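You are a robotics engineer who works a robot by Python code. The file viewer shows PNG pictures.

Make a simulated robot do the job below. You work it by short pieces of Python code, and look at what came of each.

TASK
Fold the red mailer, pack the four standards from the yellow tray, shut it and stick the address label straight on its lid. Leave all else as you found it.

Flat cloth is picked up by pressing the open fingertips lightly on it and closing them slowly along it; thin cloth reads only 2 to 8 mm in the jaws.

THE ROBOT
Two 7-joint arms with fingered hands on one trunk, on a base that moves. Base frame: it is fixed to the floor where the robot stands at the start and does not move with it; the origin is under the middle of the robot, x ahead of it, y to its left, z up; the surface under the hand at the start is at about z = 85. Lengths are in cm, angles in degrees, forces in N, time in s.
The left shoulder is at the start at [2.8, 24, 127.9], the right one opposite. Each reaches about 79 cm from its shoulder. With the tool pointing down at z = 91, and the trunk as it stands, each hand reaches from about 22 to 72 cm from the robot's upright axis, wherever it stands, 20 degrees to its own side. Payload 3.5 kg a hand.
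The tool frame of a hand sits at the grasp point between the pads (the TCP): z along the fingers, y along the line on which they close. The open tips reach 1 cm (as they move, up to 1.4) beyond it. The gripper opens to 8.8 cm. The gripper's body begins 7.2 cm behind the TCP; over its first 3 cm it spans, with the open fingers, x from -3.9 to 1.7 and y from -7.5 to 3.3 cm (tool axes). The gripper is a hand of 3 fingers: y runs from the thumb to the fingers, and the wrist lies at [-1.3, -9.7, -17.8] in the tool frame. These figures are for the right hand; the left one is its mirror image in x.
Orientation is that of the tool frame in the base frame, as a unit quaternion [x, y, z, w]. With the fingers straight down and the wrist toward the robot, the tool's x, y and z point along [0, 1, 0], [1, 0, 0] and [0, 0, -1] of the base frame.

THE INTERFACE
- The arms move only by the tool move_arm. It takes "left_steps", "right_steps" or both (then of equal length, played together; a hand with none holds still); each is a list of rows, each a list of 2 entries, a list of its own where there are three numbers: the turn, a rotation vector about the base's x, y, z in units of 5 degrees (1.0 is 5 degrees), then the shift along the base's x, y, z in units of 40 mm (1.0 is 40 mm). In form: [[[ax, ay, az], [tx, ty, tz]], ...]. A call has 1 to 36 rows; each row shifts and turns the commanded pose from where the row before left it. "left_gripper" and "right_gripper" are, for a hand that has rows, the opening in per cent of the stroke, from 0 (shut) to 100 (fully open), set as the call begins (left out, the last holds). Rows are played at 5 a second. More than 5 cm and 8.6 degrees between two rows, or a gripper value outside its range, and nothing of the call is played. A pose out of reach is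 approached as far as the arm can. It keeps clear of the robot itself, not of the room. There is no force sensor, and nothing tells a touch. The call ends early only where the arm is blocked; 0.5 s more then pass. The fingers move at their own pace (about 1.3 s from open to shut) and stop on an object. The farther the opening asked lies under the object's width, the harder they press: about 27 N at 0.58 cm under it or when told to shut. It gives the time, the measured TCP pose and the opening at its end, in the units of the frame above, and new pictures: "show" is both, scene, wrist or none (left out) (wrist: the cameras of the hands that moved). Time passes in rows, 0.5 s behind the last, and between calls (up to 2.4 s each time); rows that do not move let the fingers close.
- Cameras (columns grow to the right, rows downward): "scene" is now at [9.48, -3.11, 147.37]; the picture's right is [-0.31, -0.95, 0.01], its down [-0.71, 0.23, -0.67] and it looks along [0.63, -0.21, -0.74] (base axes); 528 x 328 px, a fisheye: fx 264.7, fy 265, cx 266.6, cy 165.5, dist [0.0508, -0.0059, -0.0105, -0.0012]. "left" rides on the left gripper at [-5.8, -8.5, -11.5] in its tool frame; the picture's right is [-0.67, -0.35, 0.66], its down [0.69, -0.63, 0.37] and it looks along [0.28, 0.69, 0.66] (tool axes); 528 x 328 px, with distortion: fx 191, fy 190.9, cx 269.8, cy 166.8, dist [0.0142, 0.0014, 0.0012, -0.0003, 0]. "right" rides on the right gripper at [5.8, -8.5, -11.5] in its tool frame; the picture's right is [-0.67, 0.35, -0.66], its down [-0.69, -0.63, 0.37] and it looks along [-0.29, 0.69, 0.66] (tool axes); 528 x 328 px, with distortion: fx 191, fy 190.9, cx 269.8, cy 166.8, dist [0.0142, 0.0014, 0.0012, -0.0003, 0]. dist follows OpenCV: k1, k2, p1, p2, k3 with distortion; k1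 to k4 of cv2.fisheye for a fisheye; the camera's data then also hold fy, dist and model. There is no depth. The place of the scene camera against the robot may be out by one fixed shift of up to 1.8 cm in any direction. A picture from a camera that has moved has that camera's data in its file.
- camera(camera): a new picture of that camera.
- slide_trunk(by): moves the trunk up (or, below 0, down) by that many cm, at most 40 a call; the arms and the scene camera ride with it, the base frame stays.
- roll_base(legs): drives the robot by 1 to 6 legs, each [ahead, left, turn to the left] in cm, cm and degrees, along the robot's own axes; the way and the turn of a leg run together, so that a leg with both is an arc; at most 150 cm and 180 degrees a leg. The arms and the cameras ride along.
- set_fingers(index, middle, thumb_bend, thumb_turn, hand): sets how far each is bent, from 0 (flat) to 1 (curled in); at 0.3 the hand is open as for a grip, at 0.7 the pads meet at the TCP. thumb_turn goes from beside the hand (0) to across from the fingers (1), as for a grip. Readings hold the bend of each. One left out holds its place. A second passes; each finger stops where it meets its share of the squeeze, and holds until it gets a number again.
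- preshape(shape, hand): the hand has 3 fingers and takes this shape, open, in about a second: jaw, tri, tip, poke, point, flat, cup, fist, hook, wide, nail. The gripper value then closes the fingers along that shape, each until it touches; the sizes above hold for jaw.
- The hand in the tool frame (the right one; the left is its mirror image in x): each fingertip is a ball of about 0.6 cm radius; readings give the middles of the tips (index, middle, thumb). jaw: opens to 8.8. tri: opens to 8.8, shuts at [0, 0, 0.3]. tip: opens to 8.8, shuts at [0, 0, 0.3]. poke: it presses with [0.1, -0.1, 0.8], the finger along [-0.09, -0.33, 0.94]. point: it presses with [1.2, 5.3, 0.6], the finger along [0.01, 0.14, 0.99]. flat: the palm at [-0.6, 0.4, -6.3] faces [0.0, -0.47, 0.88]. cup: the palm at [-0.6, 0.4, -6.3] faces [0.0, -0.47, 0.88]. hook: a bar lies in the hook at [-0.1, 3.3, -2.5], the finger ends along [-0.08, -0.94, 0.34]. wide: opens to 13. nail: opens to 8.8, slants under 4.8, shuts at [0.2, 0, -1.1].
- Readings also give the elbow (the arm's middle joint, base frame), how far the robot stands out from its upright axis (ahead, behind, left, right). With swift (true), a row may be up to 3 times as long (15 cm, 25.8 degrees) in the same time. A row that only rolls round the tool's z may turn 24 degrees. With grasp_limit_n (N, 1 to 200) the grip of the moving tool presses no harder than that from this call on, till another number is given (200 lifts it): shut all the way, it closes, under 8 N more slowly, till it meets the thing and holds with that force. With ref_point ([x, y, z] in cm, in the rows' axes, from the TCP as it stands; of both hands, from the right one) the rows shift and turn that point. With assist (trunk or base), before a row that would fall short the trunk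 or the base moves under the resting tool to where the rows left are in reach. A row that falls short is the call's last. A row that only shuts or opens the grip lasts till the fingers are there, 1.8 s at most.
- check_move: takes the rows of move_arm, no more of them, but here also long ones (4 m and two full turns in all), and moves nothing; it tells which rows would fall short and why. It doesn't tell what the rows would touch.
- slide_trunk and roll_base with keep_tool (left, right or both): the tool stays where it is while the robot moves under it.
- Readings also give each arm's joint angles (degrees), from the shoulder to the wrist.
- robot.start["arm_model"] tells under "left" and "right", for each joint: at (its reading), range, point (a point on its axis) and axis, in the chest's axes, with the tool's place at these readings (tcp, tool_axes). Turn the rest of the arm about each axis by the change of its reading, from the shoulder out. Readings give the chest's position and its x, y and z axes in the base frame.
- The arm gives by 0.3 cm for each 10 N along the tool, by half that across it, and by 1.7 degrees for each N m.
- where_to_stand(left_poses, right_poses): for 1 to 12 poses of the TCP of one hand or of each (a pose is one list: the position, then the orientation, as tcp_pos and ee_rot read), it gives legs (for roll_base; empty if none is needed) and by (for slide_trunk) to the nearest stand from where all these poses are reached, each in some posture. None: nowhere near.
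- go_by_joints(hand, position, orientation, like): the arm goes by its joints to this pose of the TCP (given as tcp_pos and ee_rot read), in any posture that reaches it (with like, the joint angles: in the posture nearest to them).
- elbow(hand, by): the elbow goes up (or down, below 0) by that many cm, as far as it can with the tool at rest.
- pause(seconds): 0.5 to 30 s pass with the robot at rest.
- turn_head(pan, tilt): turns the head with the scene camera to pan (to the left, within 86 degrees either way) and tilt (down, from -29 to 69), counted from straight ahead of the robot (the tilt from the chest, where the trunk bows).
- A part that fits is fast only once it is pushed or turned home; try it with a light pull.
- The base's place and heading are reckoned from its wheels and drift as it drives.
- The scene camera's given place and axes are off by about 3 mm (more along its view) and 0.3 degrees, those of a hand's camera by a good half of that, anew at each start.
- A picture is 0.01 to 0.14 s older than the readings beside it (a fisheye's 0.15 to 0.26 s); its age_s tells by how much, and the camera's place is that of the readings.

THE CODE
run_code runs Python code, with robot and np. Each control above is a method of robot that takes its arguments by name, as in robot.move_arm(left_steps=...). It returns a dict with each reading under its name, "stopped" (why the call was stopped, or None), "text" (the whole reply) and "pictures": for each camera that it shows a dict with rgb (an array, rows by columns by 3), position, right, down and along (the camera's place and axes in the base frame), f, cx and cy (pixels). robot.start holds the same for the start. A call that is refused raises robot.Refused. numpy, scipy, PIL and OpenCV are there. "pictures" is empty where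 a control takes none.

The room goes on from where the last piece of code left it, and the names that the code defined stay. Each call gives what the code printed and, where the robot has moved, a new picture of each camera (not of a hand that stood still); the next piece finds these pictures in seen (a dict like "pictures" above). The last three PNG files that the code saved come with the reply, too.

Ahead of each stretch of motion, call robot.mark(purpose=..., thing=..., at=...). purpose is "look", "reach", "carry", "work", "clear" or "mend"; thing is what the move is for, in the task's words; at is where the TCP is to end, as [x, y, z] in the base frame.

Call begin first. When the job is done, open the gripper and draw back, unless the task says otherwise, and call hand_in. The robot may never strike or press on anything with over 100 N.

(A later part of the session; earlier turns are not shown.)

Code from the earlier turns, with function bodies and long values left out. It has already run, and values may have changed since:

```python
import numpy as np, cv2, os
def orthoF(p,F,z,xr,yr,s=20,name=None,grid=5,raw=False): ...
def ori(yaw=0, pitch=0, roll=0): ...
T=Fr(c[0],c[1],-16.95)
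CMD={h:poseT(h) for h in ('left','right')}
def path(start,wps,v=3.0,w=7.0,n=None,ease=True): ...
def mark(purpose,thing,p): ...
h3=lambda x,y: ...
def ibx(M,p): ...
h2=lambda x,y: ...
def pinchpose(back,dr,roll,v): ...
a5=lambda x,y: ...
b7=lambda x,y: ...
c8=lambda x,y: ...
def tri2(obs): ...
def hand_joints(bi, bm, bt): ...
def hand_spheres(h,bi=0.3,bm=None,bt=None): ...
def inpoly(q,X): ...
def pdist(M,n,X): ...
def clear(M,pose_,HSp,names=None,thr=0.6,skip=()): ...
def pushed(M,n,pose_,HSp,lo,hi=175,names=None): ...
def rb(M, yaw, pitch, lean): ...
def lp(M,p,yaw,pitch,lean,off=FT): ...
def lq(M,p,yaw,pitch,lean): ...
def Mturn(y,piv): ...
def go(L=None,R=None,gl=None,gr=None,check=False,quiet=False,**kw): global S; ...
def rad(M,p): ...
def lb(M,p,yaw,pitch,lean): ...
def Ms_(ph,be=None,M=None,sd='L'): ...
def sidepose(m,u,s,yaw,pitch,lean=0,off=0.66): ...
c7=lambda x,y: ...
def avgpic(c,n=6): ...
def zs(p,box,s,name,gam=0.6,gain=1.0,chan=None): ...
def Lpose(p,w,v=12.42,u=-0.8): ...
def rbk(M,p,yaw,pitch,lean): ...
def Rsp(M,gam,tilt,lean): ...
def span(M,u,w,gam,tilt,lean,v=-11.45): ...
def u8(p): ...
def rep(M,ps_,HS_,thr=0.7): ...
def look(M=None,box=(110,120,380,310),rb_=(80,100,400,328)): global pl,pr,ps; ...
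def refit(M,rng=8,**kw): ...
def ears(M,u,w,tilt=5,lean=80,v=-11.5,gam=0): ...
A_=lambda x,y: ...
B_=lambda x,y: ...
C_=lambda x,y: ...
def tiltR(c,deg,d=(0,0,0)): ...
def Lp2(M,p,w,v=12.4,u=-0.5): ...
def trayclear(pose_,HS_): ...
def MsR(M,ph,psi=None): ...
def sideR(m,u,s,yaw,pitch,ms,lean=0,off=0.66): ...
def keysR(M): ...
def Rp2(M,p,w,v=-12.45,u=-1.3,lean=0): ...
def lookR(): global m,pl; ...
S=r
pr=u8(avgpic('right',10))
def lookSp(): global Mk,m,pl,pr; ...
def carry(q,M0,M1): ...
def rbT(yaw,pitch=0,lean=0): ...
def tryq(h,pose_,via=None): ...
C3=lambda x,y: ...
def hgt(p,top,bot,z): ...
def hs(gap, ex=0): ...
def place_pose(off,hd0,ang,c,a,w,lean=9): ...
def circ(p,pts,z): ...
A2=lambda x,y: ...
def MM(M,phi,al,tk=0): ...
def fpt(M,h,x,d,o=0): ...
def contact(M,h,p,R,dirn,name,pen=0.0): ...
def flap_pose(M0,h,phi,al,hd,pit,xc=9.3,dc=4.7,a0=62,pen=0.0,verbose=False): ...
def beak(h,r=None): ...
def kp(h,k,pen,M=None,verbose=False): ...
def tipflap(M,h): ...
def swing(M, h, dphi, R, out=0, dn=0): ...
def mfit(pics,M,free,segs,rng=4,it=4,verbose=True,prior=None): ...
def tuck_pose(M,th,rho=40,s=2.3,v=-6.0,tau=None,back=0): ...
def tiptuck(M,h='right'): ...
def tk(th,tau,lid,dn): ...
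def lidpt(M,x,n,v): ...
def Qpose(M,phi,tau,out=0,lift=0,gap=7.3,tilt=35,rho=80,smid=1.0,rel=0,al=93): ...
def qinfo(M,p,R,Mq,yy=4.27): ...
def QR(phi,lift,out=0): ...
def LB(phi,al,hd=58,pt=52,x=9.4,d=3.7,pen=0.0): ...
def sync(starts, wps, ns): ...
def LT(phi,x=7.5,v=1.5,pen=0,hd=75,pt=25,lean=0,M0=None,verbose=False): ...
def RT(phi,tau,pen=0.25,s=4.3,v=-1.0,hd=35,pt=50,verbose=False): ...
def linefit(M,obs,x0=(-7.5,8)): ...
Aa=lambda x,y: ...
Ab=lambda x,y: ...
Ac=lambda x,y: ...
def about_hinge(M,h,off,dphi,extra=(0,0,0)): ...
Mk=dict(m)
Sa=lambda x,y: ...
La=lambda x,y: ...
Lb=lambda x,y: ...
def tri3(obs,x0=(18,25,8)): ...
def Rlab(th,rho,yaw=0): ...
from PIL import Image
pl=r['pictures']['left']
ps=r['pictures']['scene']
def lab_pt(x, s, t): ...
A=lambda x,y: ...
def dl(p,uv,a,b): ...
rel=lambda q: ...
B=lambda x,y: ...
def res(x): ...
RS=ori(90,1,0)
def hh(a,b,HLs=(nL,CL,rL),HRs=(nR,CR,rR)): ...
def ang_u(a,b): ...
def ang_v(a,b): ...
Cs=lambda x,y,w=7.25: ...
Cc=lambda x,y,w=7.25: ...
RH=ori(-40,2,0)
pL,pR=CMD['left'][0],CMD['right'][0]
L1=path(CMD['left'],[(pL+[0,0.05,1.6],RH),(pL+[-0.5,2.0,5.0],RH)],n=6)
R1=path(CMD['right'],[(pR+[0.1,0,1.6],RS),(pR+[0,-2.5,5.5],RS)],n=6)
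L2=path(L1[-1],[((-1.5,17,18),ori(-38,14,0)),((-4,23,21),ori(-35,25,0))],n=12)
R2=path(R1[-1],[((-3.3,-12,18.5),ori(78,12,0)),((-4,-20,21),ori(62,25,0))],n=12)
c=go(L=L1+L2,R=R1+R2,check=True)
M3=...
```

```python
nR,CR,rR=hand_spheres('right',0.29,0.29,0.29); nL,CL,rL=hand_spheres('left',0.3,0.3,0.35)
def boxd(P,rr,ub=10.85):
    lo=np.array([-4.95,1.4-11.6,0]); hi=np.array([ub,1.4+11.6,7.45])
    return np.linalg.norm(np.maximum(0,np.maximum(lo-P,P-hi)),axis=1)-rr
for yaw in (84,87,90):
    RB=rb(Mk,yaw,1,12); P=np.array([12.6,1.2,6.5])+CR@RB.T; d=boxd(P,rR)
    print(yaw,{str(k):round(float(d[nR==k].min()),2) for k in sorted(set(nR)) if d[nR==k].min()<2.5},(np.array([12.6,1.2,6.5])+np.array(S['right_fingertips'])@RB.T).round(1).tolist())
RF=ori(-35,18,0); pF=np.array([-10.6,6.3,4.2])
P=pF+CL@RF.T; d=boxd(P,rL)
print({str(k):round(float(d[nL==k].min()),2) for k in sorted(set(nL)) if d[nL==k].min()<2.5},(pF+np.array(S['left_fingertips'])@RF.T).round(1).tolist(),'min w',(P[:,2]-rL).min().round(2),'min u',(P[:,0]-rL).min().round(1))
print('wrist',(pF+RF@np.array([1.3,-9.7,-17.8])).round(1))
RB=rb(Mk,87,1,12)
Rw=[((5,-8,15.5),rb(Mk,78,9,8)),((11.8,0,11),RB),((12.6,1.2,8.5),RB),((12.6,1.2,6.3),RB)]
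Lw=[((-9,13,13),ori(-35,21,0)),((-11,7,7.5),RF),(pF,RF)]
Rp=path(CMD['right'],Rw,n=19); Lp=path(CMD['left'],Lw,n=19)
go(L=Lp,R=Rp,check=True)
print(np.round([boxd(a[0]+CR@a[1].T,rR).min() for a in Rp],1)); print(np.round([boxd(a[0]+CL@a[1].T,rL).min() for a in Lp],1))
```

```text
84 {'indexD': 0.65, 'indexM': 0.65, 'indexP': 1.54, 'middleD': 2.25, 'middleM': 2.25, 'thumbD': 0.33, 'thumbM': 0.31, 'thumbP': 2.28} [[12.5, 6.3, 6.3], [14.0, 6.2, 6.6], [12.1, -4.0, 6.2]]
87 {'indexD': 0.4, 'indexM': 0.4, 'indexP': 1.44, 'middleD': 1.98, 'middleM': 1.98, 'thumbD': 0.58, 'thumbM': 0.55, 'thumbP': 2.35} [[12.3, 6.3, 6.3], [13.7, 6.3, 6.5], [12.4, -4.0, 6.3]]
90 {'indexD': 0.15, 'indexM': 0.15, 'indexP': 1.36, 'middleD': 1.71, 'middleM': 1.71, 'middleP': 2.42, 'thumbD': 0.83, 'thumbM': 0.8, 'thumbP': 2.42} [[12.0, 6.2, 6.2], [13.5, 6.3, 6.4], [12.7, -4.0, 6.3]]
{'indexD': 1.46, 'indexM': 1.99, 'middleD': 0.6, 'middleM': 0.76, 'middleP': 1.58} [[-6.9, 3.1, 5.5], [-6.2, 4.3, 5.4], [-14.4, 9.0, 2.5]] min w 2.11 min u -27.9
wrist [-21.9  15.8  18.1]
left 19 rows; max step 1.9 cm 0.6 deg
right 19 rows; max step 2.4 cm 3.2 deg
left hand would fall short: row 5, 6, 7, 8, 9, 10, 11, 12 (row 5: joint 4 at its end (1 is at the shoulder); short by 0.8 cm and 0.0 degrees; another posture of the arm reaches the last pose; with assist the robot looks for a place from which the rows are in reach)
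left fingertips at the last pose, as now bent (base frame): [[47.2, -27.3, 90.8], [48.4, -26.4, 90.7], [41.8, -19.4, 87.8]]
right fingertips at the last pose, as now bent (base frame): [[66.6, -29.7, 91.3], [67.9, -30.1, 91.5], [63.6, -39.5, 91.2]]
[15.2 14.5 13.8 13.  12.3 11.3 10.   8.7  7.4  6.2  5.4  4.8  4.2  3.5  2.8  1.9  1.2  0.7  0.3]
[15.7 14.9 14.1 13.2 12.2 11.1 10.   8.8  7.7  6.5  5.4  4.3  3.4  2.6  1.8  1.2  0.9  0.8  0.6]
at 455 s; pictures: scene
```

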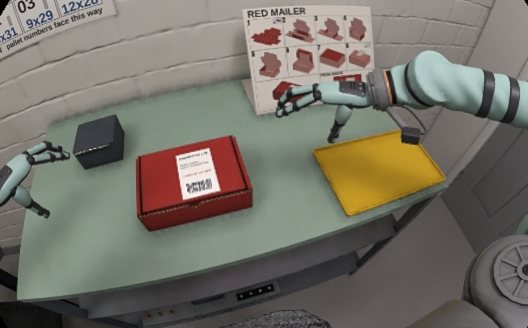

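```python
S=robot.move_arm(left_steps=[[[0,0,0],[0,0,0]]]) if False else S
nL,CL,rL=hand_spheres('left',0.3,0.3,0.3)
RB=rb(Mk,86,1,12)
Rw=[((5,-8,15.5),rb(Mk,78,9,8)),((12.0,0,11.2),RB),((12.8,1.2,8.5),RB),((12.7,1.2,6.3),RB)]
Rp=path(CMD['right'],Rw,n=19)
for yaw,pit in ((-62,8),(-72,5)):
    RF=ori(yaw,pit,0)
    tipm=RF@np.array([0.9,5.0,0.3]); pF=np.array([-6.05,2.2,5.0])-tipm
    Lw=[((-5.5,14,14.5),ori((yaw-35)/2-5,14,0)),((pF[0]-0.3,pF[1]+1,9.0),RF),(pF,RF)]
    Lp=path(CMD['left'],Lw,n=19)
    P=pF+CL@RF.T; d=boxd(P,rL)
    print(yaw,pF.round(2),{str(k):round(float(d[nL==k].min()),2) for k in sorted(set(nL)) if d[nL==k].min()<2.5},'min w',(P[:,2]-rL).min().round(2))
    go(L=Lp,R=Rp,check=True)
    print(np.round([boxd(a[0]+CL@a[1].T,rL).min() for a in Lp],1))
print(np.round([boxd(a[0]+CR@a[1].T,rR).min() for a in Rp],1))
```

```text
-62 [-9.19  6.19  4.6 ] {'indexD': 1.8, 'indexM': 2.03, 'middleD': 0.46, 'middleM': 0.45, 'middleP': 0.83} min w 3.2
left 19 rows; max step 2.0 cm 3.3 deg
right 19 rows; max step 2.5 cm 3.2 deg
every row is in reach
left fingertips at the last pose, as now bent (base frame): [[46.3, -28.6, 90.3], [47.8, -28.4, 90.2], [45.0, -18.8, 89.0]]
right fingertips at the last pose, as now bent (base frame): [[66.8, -29.7, 91.4], [68.1, -30.2, 91.5], [63.6, -39.5, 91.2]]
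[15.5 14.6 13.7 12.6 11.6 10.5  9.3  8.2  7.   6.   5.   4.   3.1  2.3  1.5  0.9  0.7  0.6  0.5]
-72 [-8.45  6.68  4.86] {'indexD': 1.89, 'indexM': 2.03, 'middleD': 0.43, 'middleM': 0.39, 'middleP': 0.76} min w 3.72
left 19 rows; max step 1.9 cm 3.9 deg
right 19 rows; max step 2.5 cm 3.2 deg
every row is in reach
left fingertips at the last pose, as now bent (base frame): [[46.3, -28.4, 90.3], [47.8, -28.4, 90.2], [46.7, -18.4, 89.5]]
right fingertips at the last pose, as now bent (base frame): [[66.8, -29.7, 91.4], [68.1, -30.2, 91.5], [63.6, -39.5, 91.2]]
[15.5 14.7 13.8 12.8 11.7 10.7  9.5  8.4  7.3  6.1  5.   3.9  2.9  2.1  1.4  0.9  0.7  0.6  0.4]
[15.2 14.5 13.7 13.  12.2 11.3  9.9  8.6  7.3  6.2  5.5  4.9  4.3  3.6  2.9  2.   1.3  0.9  0.5]
at 457 s; pictures: scene
```

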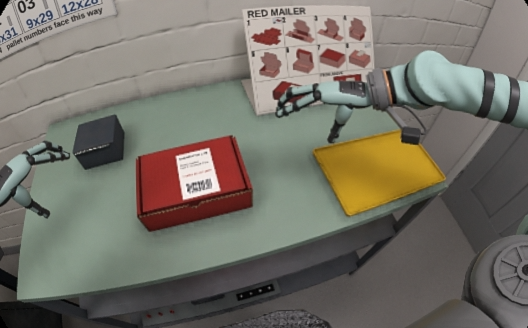

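```python
RF=ori(-62,8,0); pF=np.array([-9.19,6.19,4.5])
Lw=[((-5.5,14,14.5),ori(-53,14,0)),((pF[0]-0.3,pF[1]+1,9.0),RF),(pF,RF)]
Lp=path(CMD['left'],Lw,n=19)
Lp+=path(Lp[-1],[(pF+[0.55,0,0],RF)],n=3)
Rp+=path(Rp[-1],[((12.25,1.2,6.3),RB)],n=3)
Rp+=path(Rp[-1],[((11.15,1.2,6.3),RB)],n=5)
mark('mend','red mailer',(11.3,1.2,6.5))
r=go(L=Lp,R=Rp)
look()
orthoF(ps,T,7.3,(-8,14),(-13,15),34,'a.png')
Image.fromarray(pl['rgb']).resize((1056,656),Image.LANCZOS).save('b.png')
Image.fromarray(pr['rgb']).resize((1056,656),Image.LANCZOS).save('c.png')
segs=[('base',(-7.5,-11),(-7.5,11)),('back',(14.6,10.4),(14.6,-10.4)),('front',(-7.6,11.5),(-14.6,11.5)),('front',(-7.6,-11.5),(-14.6,-11.5))]
M4=mfit([ps,pr,pl],M3,['u','v','yaw','back'],segs,4,4)
```

```text
t 463.2 stopped: None
left tcp [-8.8   5.99  4.69] err [-0.16 -0.2   0.19] ang 0.2 gap 8.06 q [ 31.  42. -38. 130.  72. -79.  27.]
    tips [[-6.89, 1.35, 5.18], [-5.74, 2.13, 4.91], [-11.07, 10.37, 3.85]] bend [0.3, 0.3, 0.35, 0.97]
right tcp [11.25  1.33  6.55] err [0.1  0.13 0.25] ang 0.4 gap 8.89 q [ 85.  36. -83.  74. 118. -45. -33.]
    tips [[11.06, 6.27, 6.43], [12.46, 6.41, 6.59], [11.07, -3.8, 6.42]] bend [0.29, 0.29, 0.34, 0.99]
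{'u': 2.68, 'v': 1.15, 'yaw': -0.63, 'back': 89.95} n [62 23 48] rms 0.61
at 463 s; pictures: scene, right, left, a.png, b.png, c.png
```

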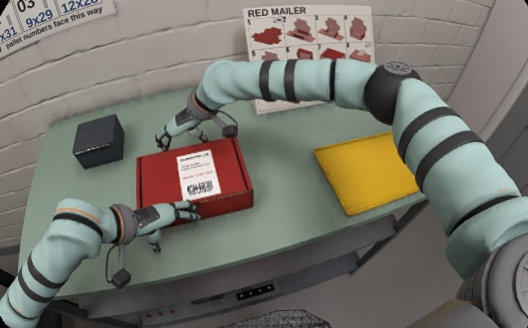

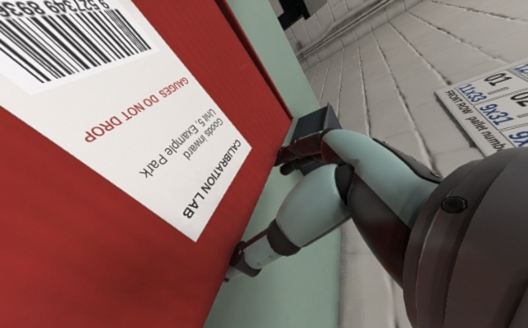

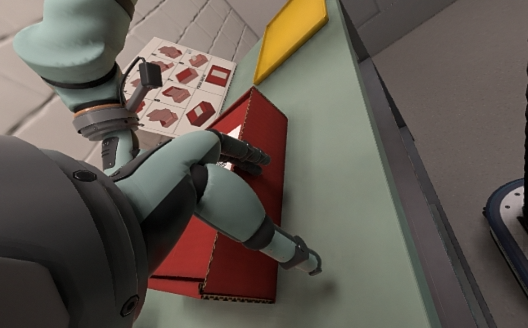

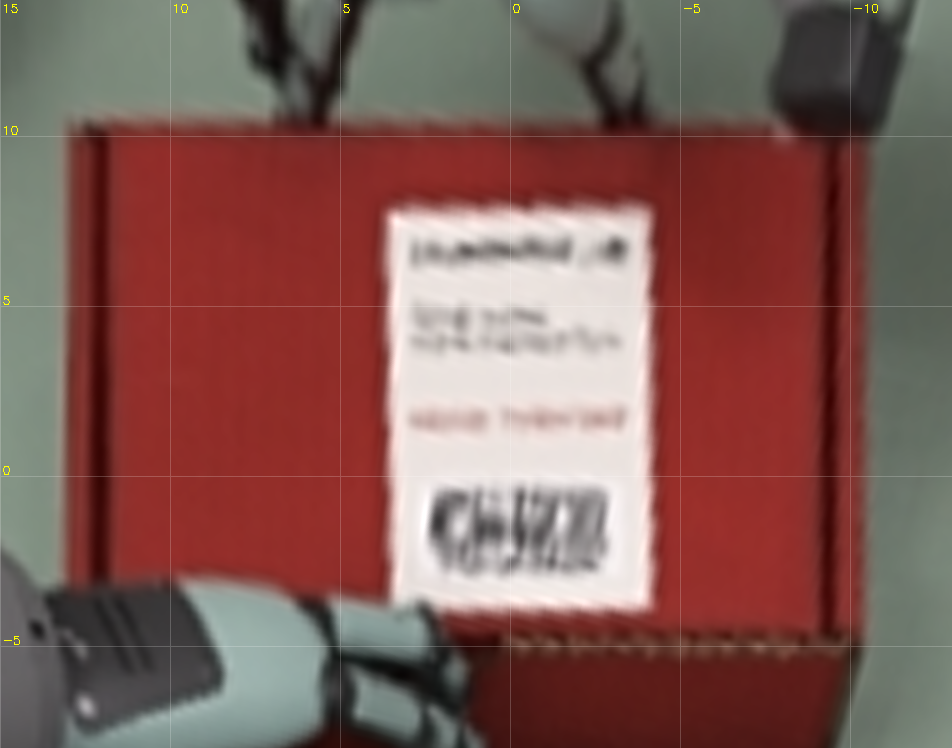

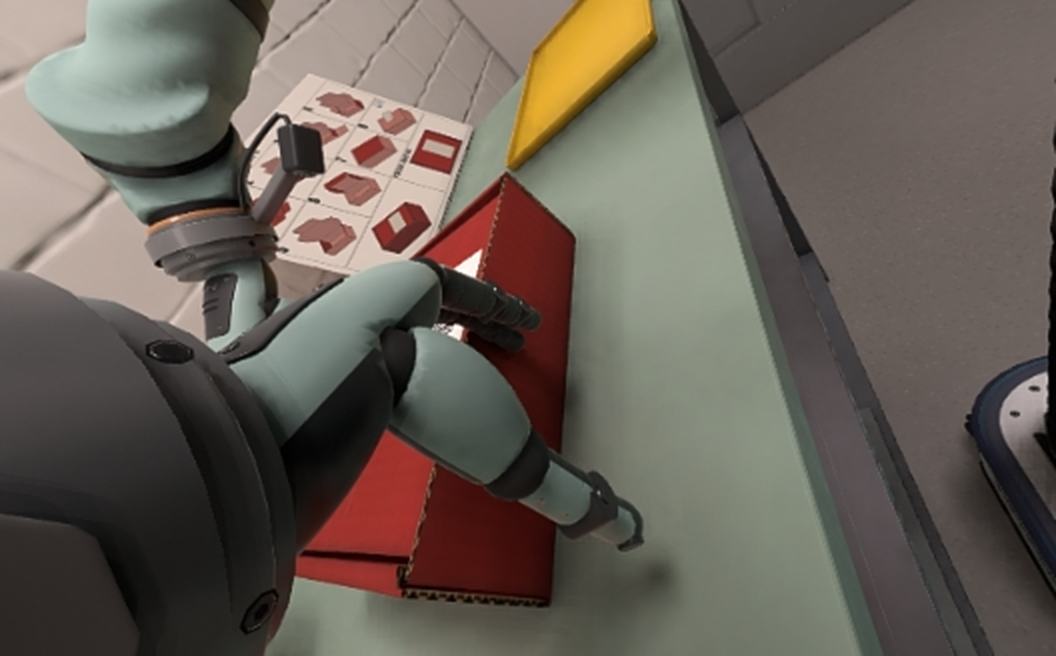

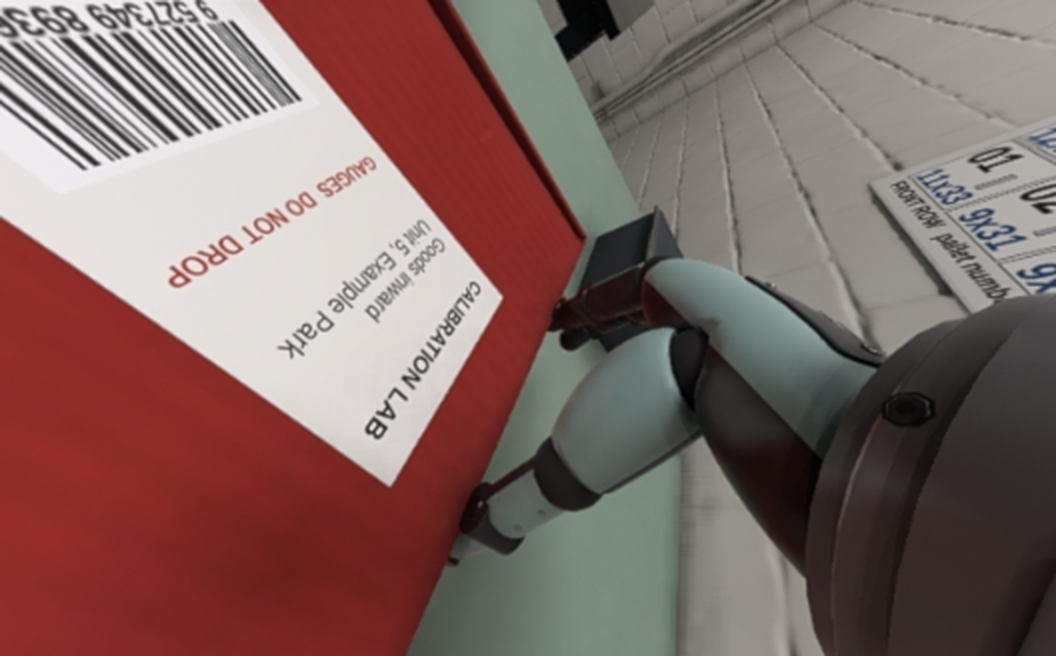

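```python
Rp=path(CMD['right'],[((12.3,1.2,6.5),RB),((12.7,1.0,9.0),RB),((11.5,-1,12.5),RB),((4,-10,17),rb(Mk,78,9,8)),((-3,-19,21),ori(65,22,0))],n=21)
Lp=path(CMD['left'],[(pF+[-0.4,0,0.2],RF),(pF+[-0.6,1,4.5],RF),((-5.5,14,14.5),ori(-55,13,0)),((-3,23,20),ori(-45,18,0))],n=21)
print(np.round([boxd(a[0]+CR@a[1].T,rR,10.3).min() for a in Rp],1)); print(np.round([boxd(a[0]+CL@a[1].T,rL).min() for a in Lp],1))
c=go(L=Lp,R=Rp,check=True)
if 'every row is in reach' in c['text']:
    mark('clear','red mailer',(-3,-19,21))
    r=go(L=Lp,R=Rp)
    look()
    M5=mfit([ps,pr,pl],M4,['u','v','yaw','back'],segs,4,4)
    orthoF(ps,T,7.2,(-7,13),(-13,15),36,'a.png')
    Image.fromarray(pl['rgb']).resize((1056,656),Image.LANCZOS).save('b.png')
    Image.fromarray(pr['rgb']).resize((1056,656),Image.LANCZOS).save('c.png')
```

```text
[ 0.6  1.1  1.7  2.3  3.2  4.1  4.8  5.5  6.1  6.7  7.5  8.5  9.6 10.7 11.7 12.3 12.9 13.5 14.1 14.7 15.3]
[ 0.8  0.9  1.   1.1  1.6  2.4  3.1  3.8  4.7  5.6  6.6  7.5  8.4  9.2 10.1 11.  11.8 12.5 13.3 14.  14.7]
left 21 rows; max step 1.9 cm 1.6 deg
right 21 rows; max step 2.2 cm 2.9 deg
every row is in reach
left fingertips at the last pose, as now bent (base frame): [[58.5, -13.9, 106.5], [59.9, -13.2, 106.4], [54.6, -5.2, 103.6]]
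right fingertips at the last pose, as now bent (base frame): [[47.2, -45.6, 107.8], [48.4, -46.4, 107.8], [41.2, -52.9, 104.2]]
t 470.1 stopped: None
left tcp [-3.02 22.94 20.19] err [-0.02 -0.06  0.19] ang 0.4 gap 8.06 q [ 22.  67.   1. 130. 101. -73.  23.]
    tips [[0.08, 19.2, 21.52], [1.1, 20.15, 21.39], [-6.34, 26.29, 18.53]] bend [0.3, 0.3, 0.35, 0.97]
right tcp [ -3.21 -18.93  21.25] err [-0.21  0.07  0.25] ang 0.1 gap 8.95 q [ 70.  97. -66. 125. 145. -31. -39.]
    tips [[-1.73, -14.3, 22.95], [-0.37, -14.87, 22.88], [-5.24, -23.28, 19.19]] bend [0.29, 0.29, 0.26, 0.97]
{'u': 2.66, 'v': 1.3, 'yaw': -0.91, 'back': 89.3} n [84 74 74] rms 0.25
at 470 s; pictures: scene, right, left, a.png, b.png, c.png
```

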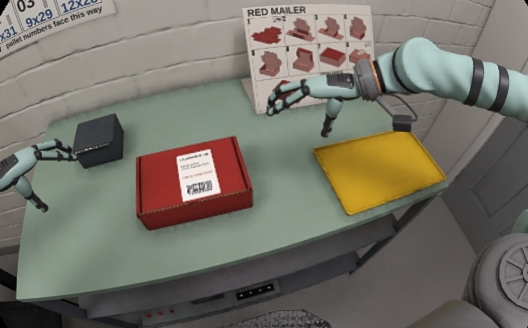

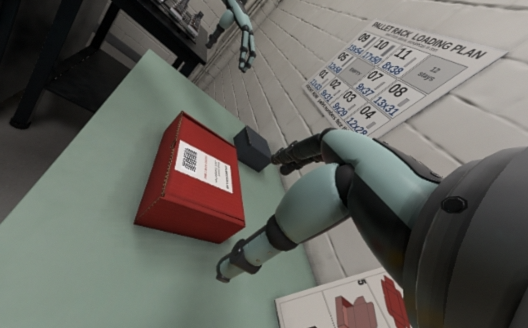

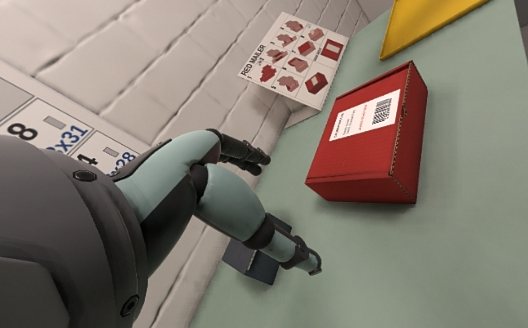

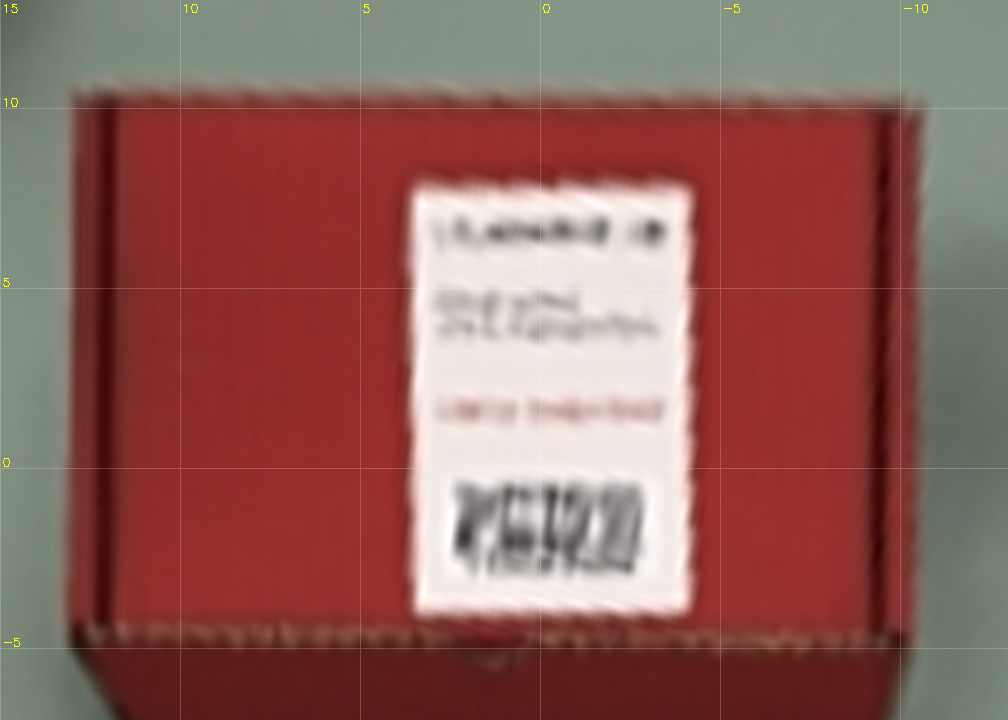

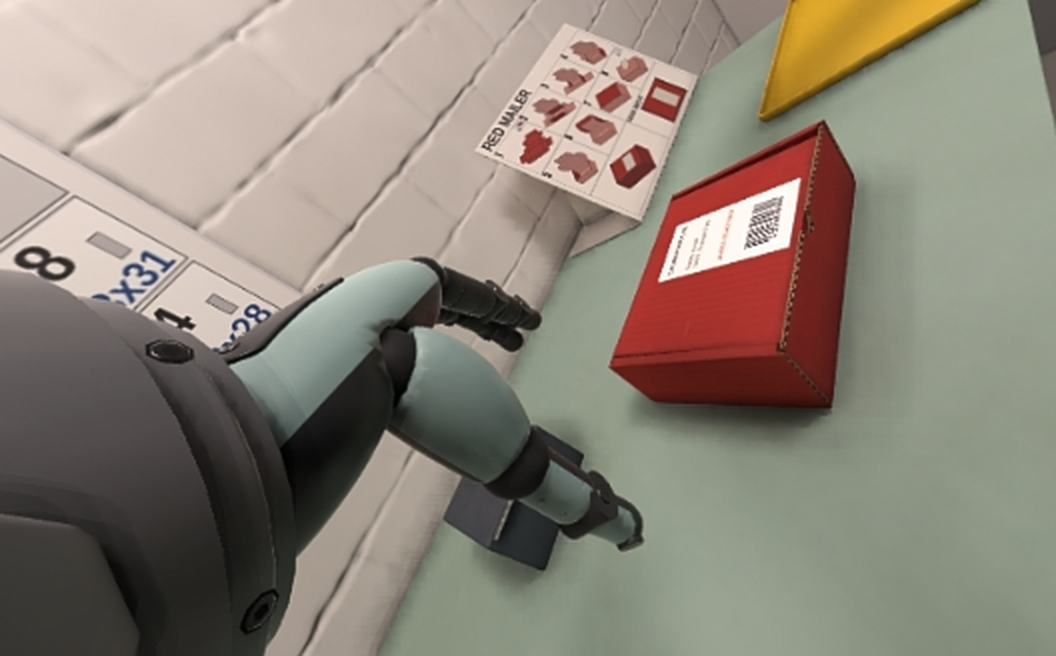

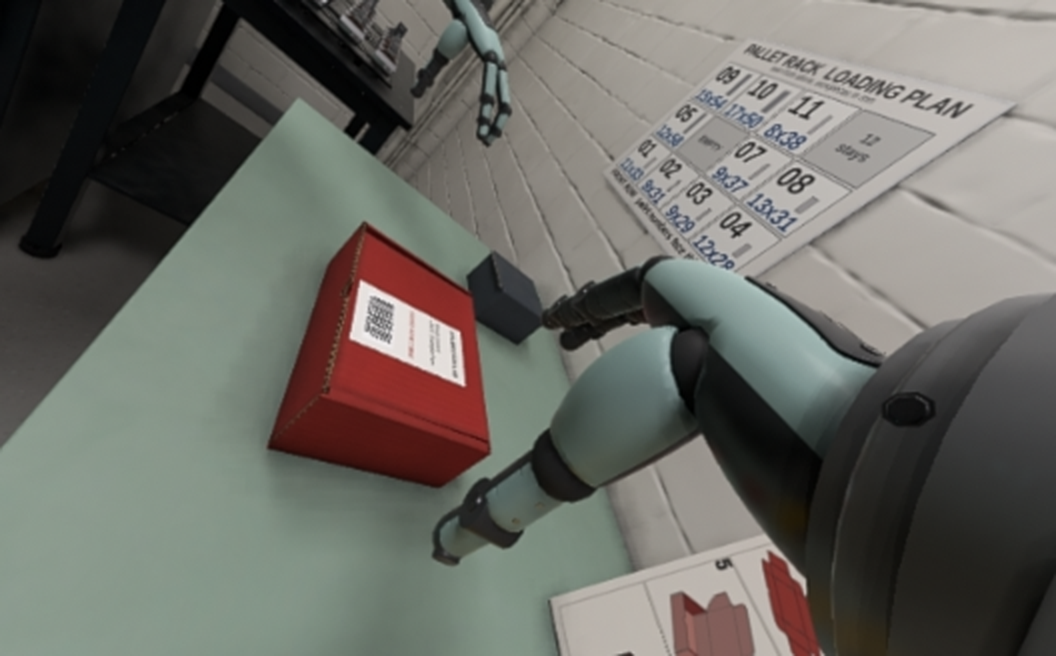

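Request:
hand_in()

```text
Handed in.
```

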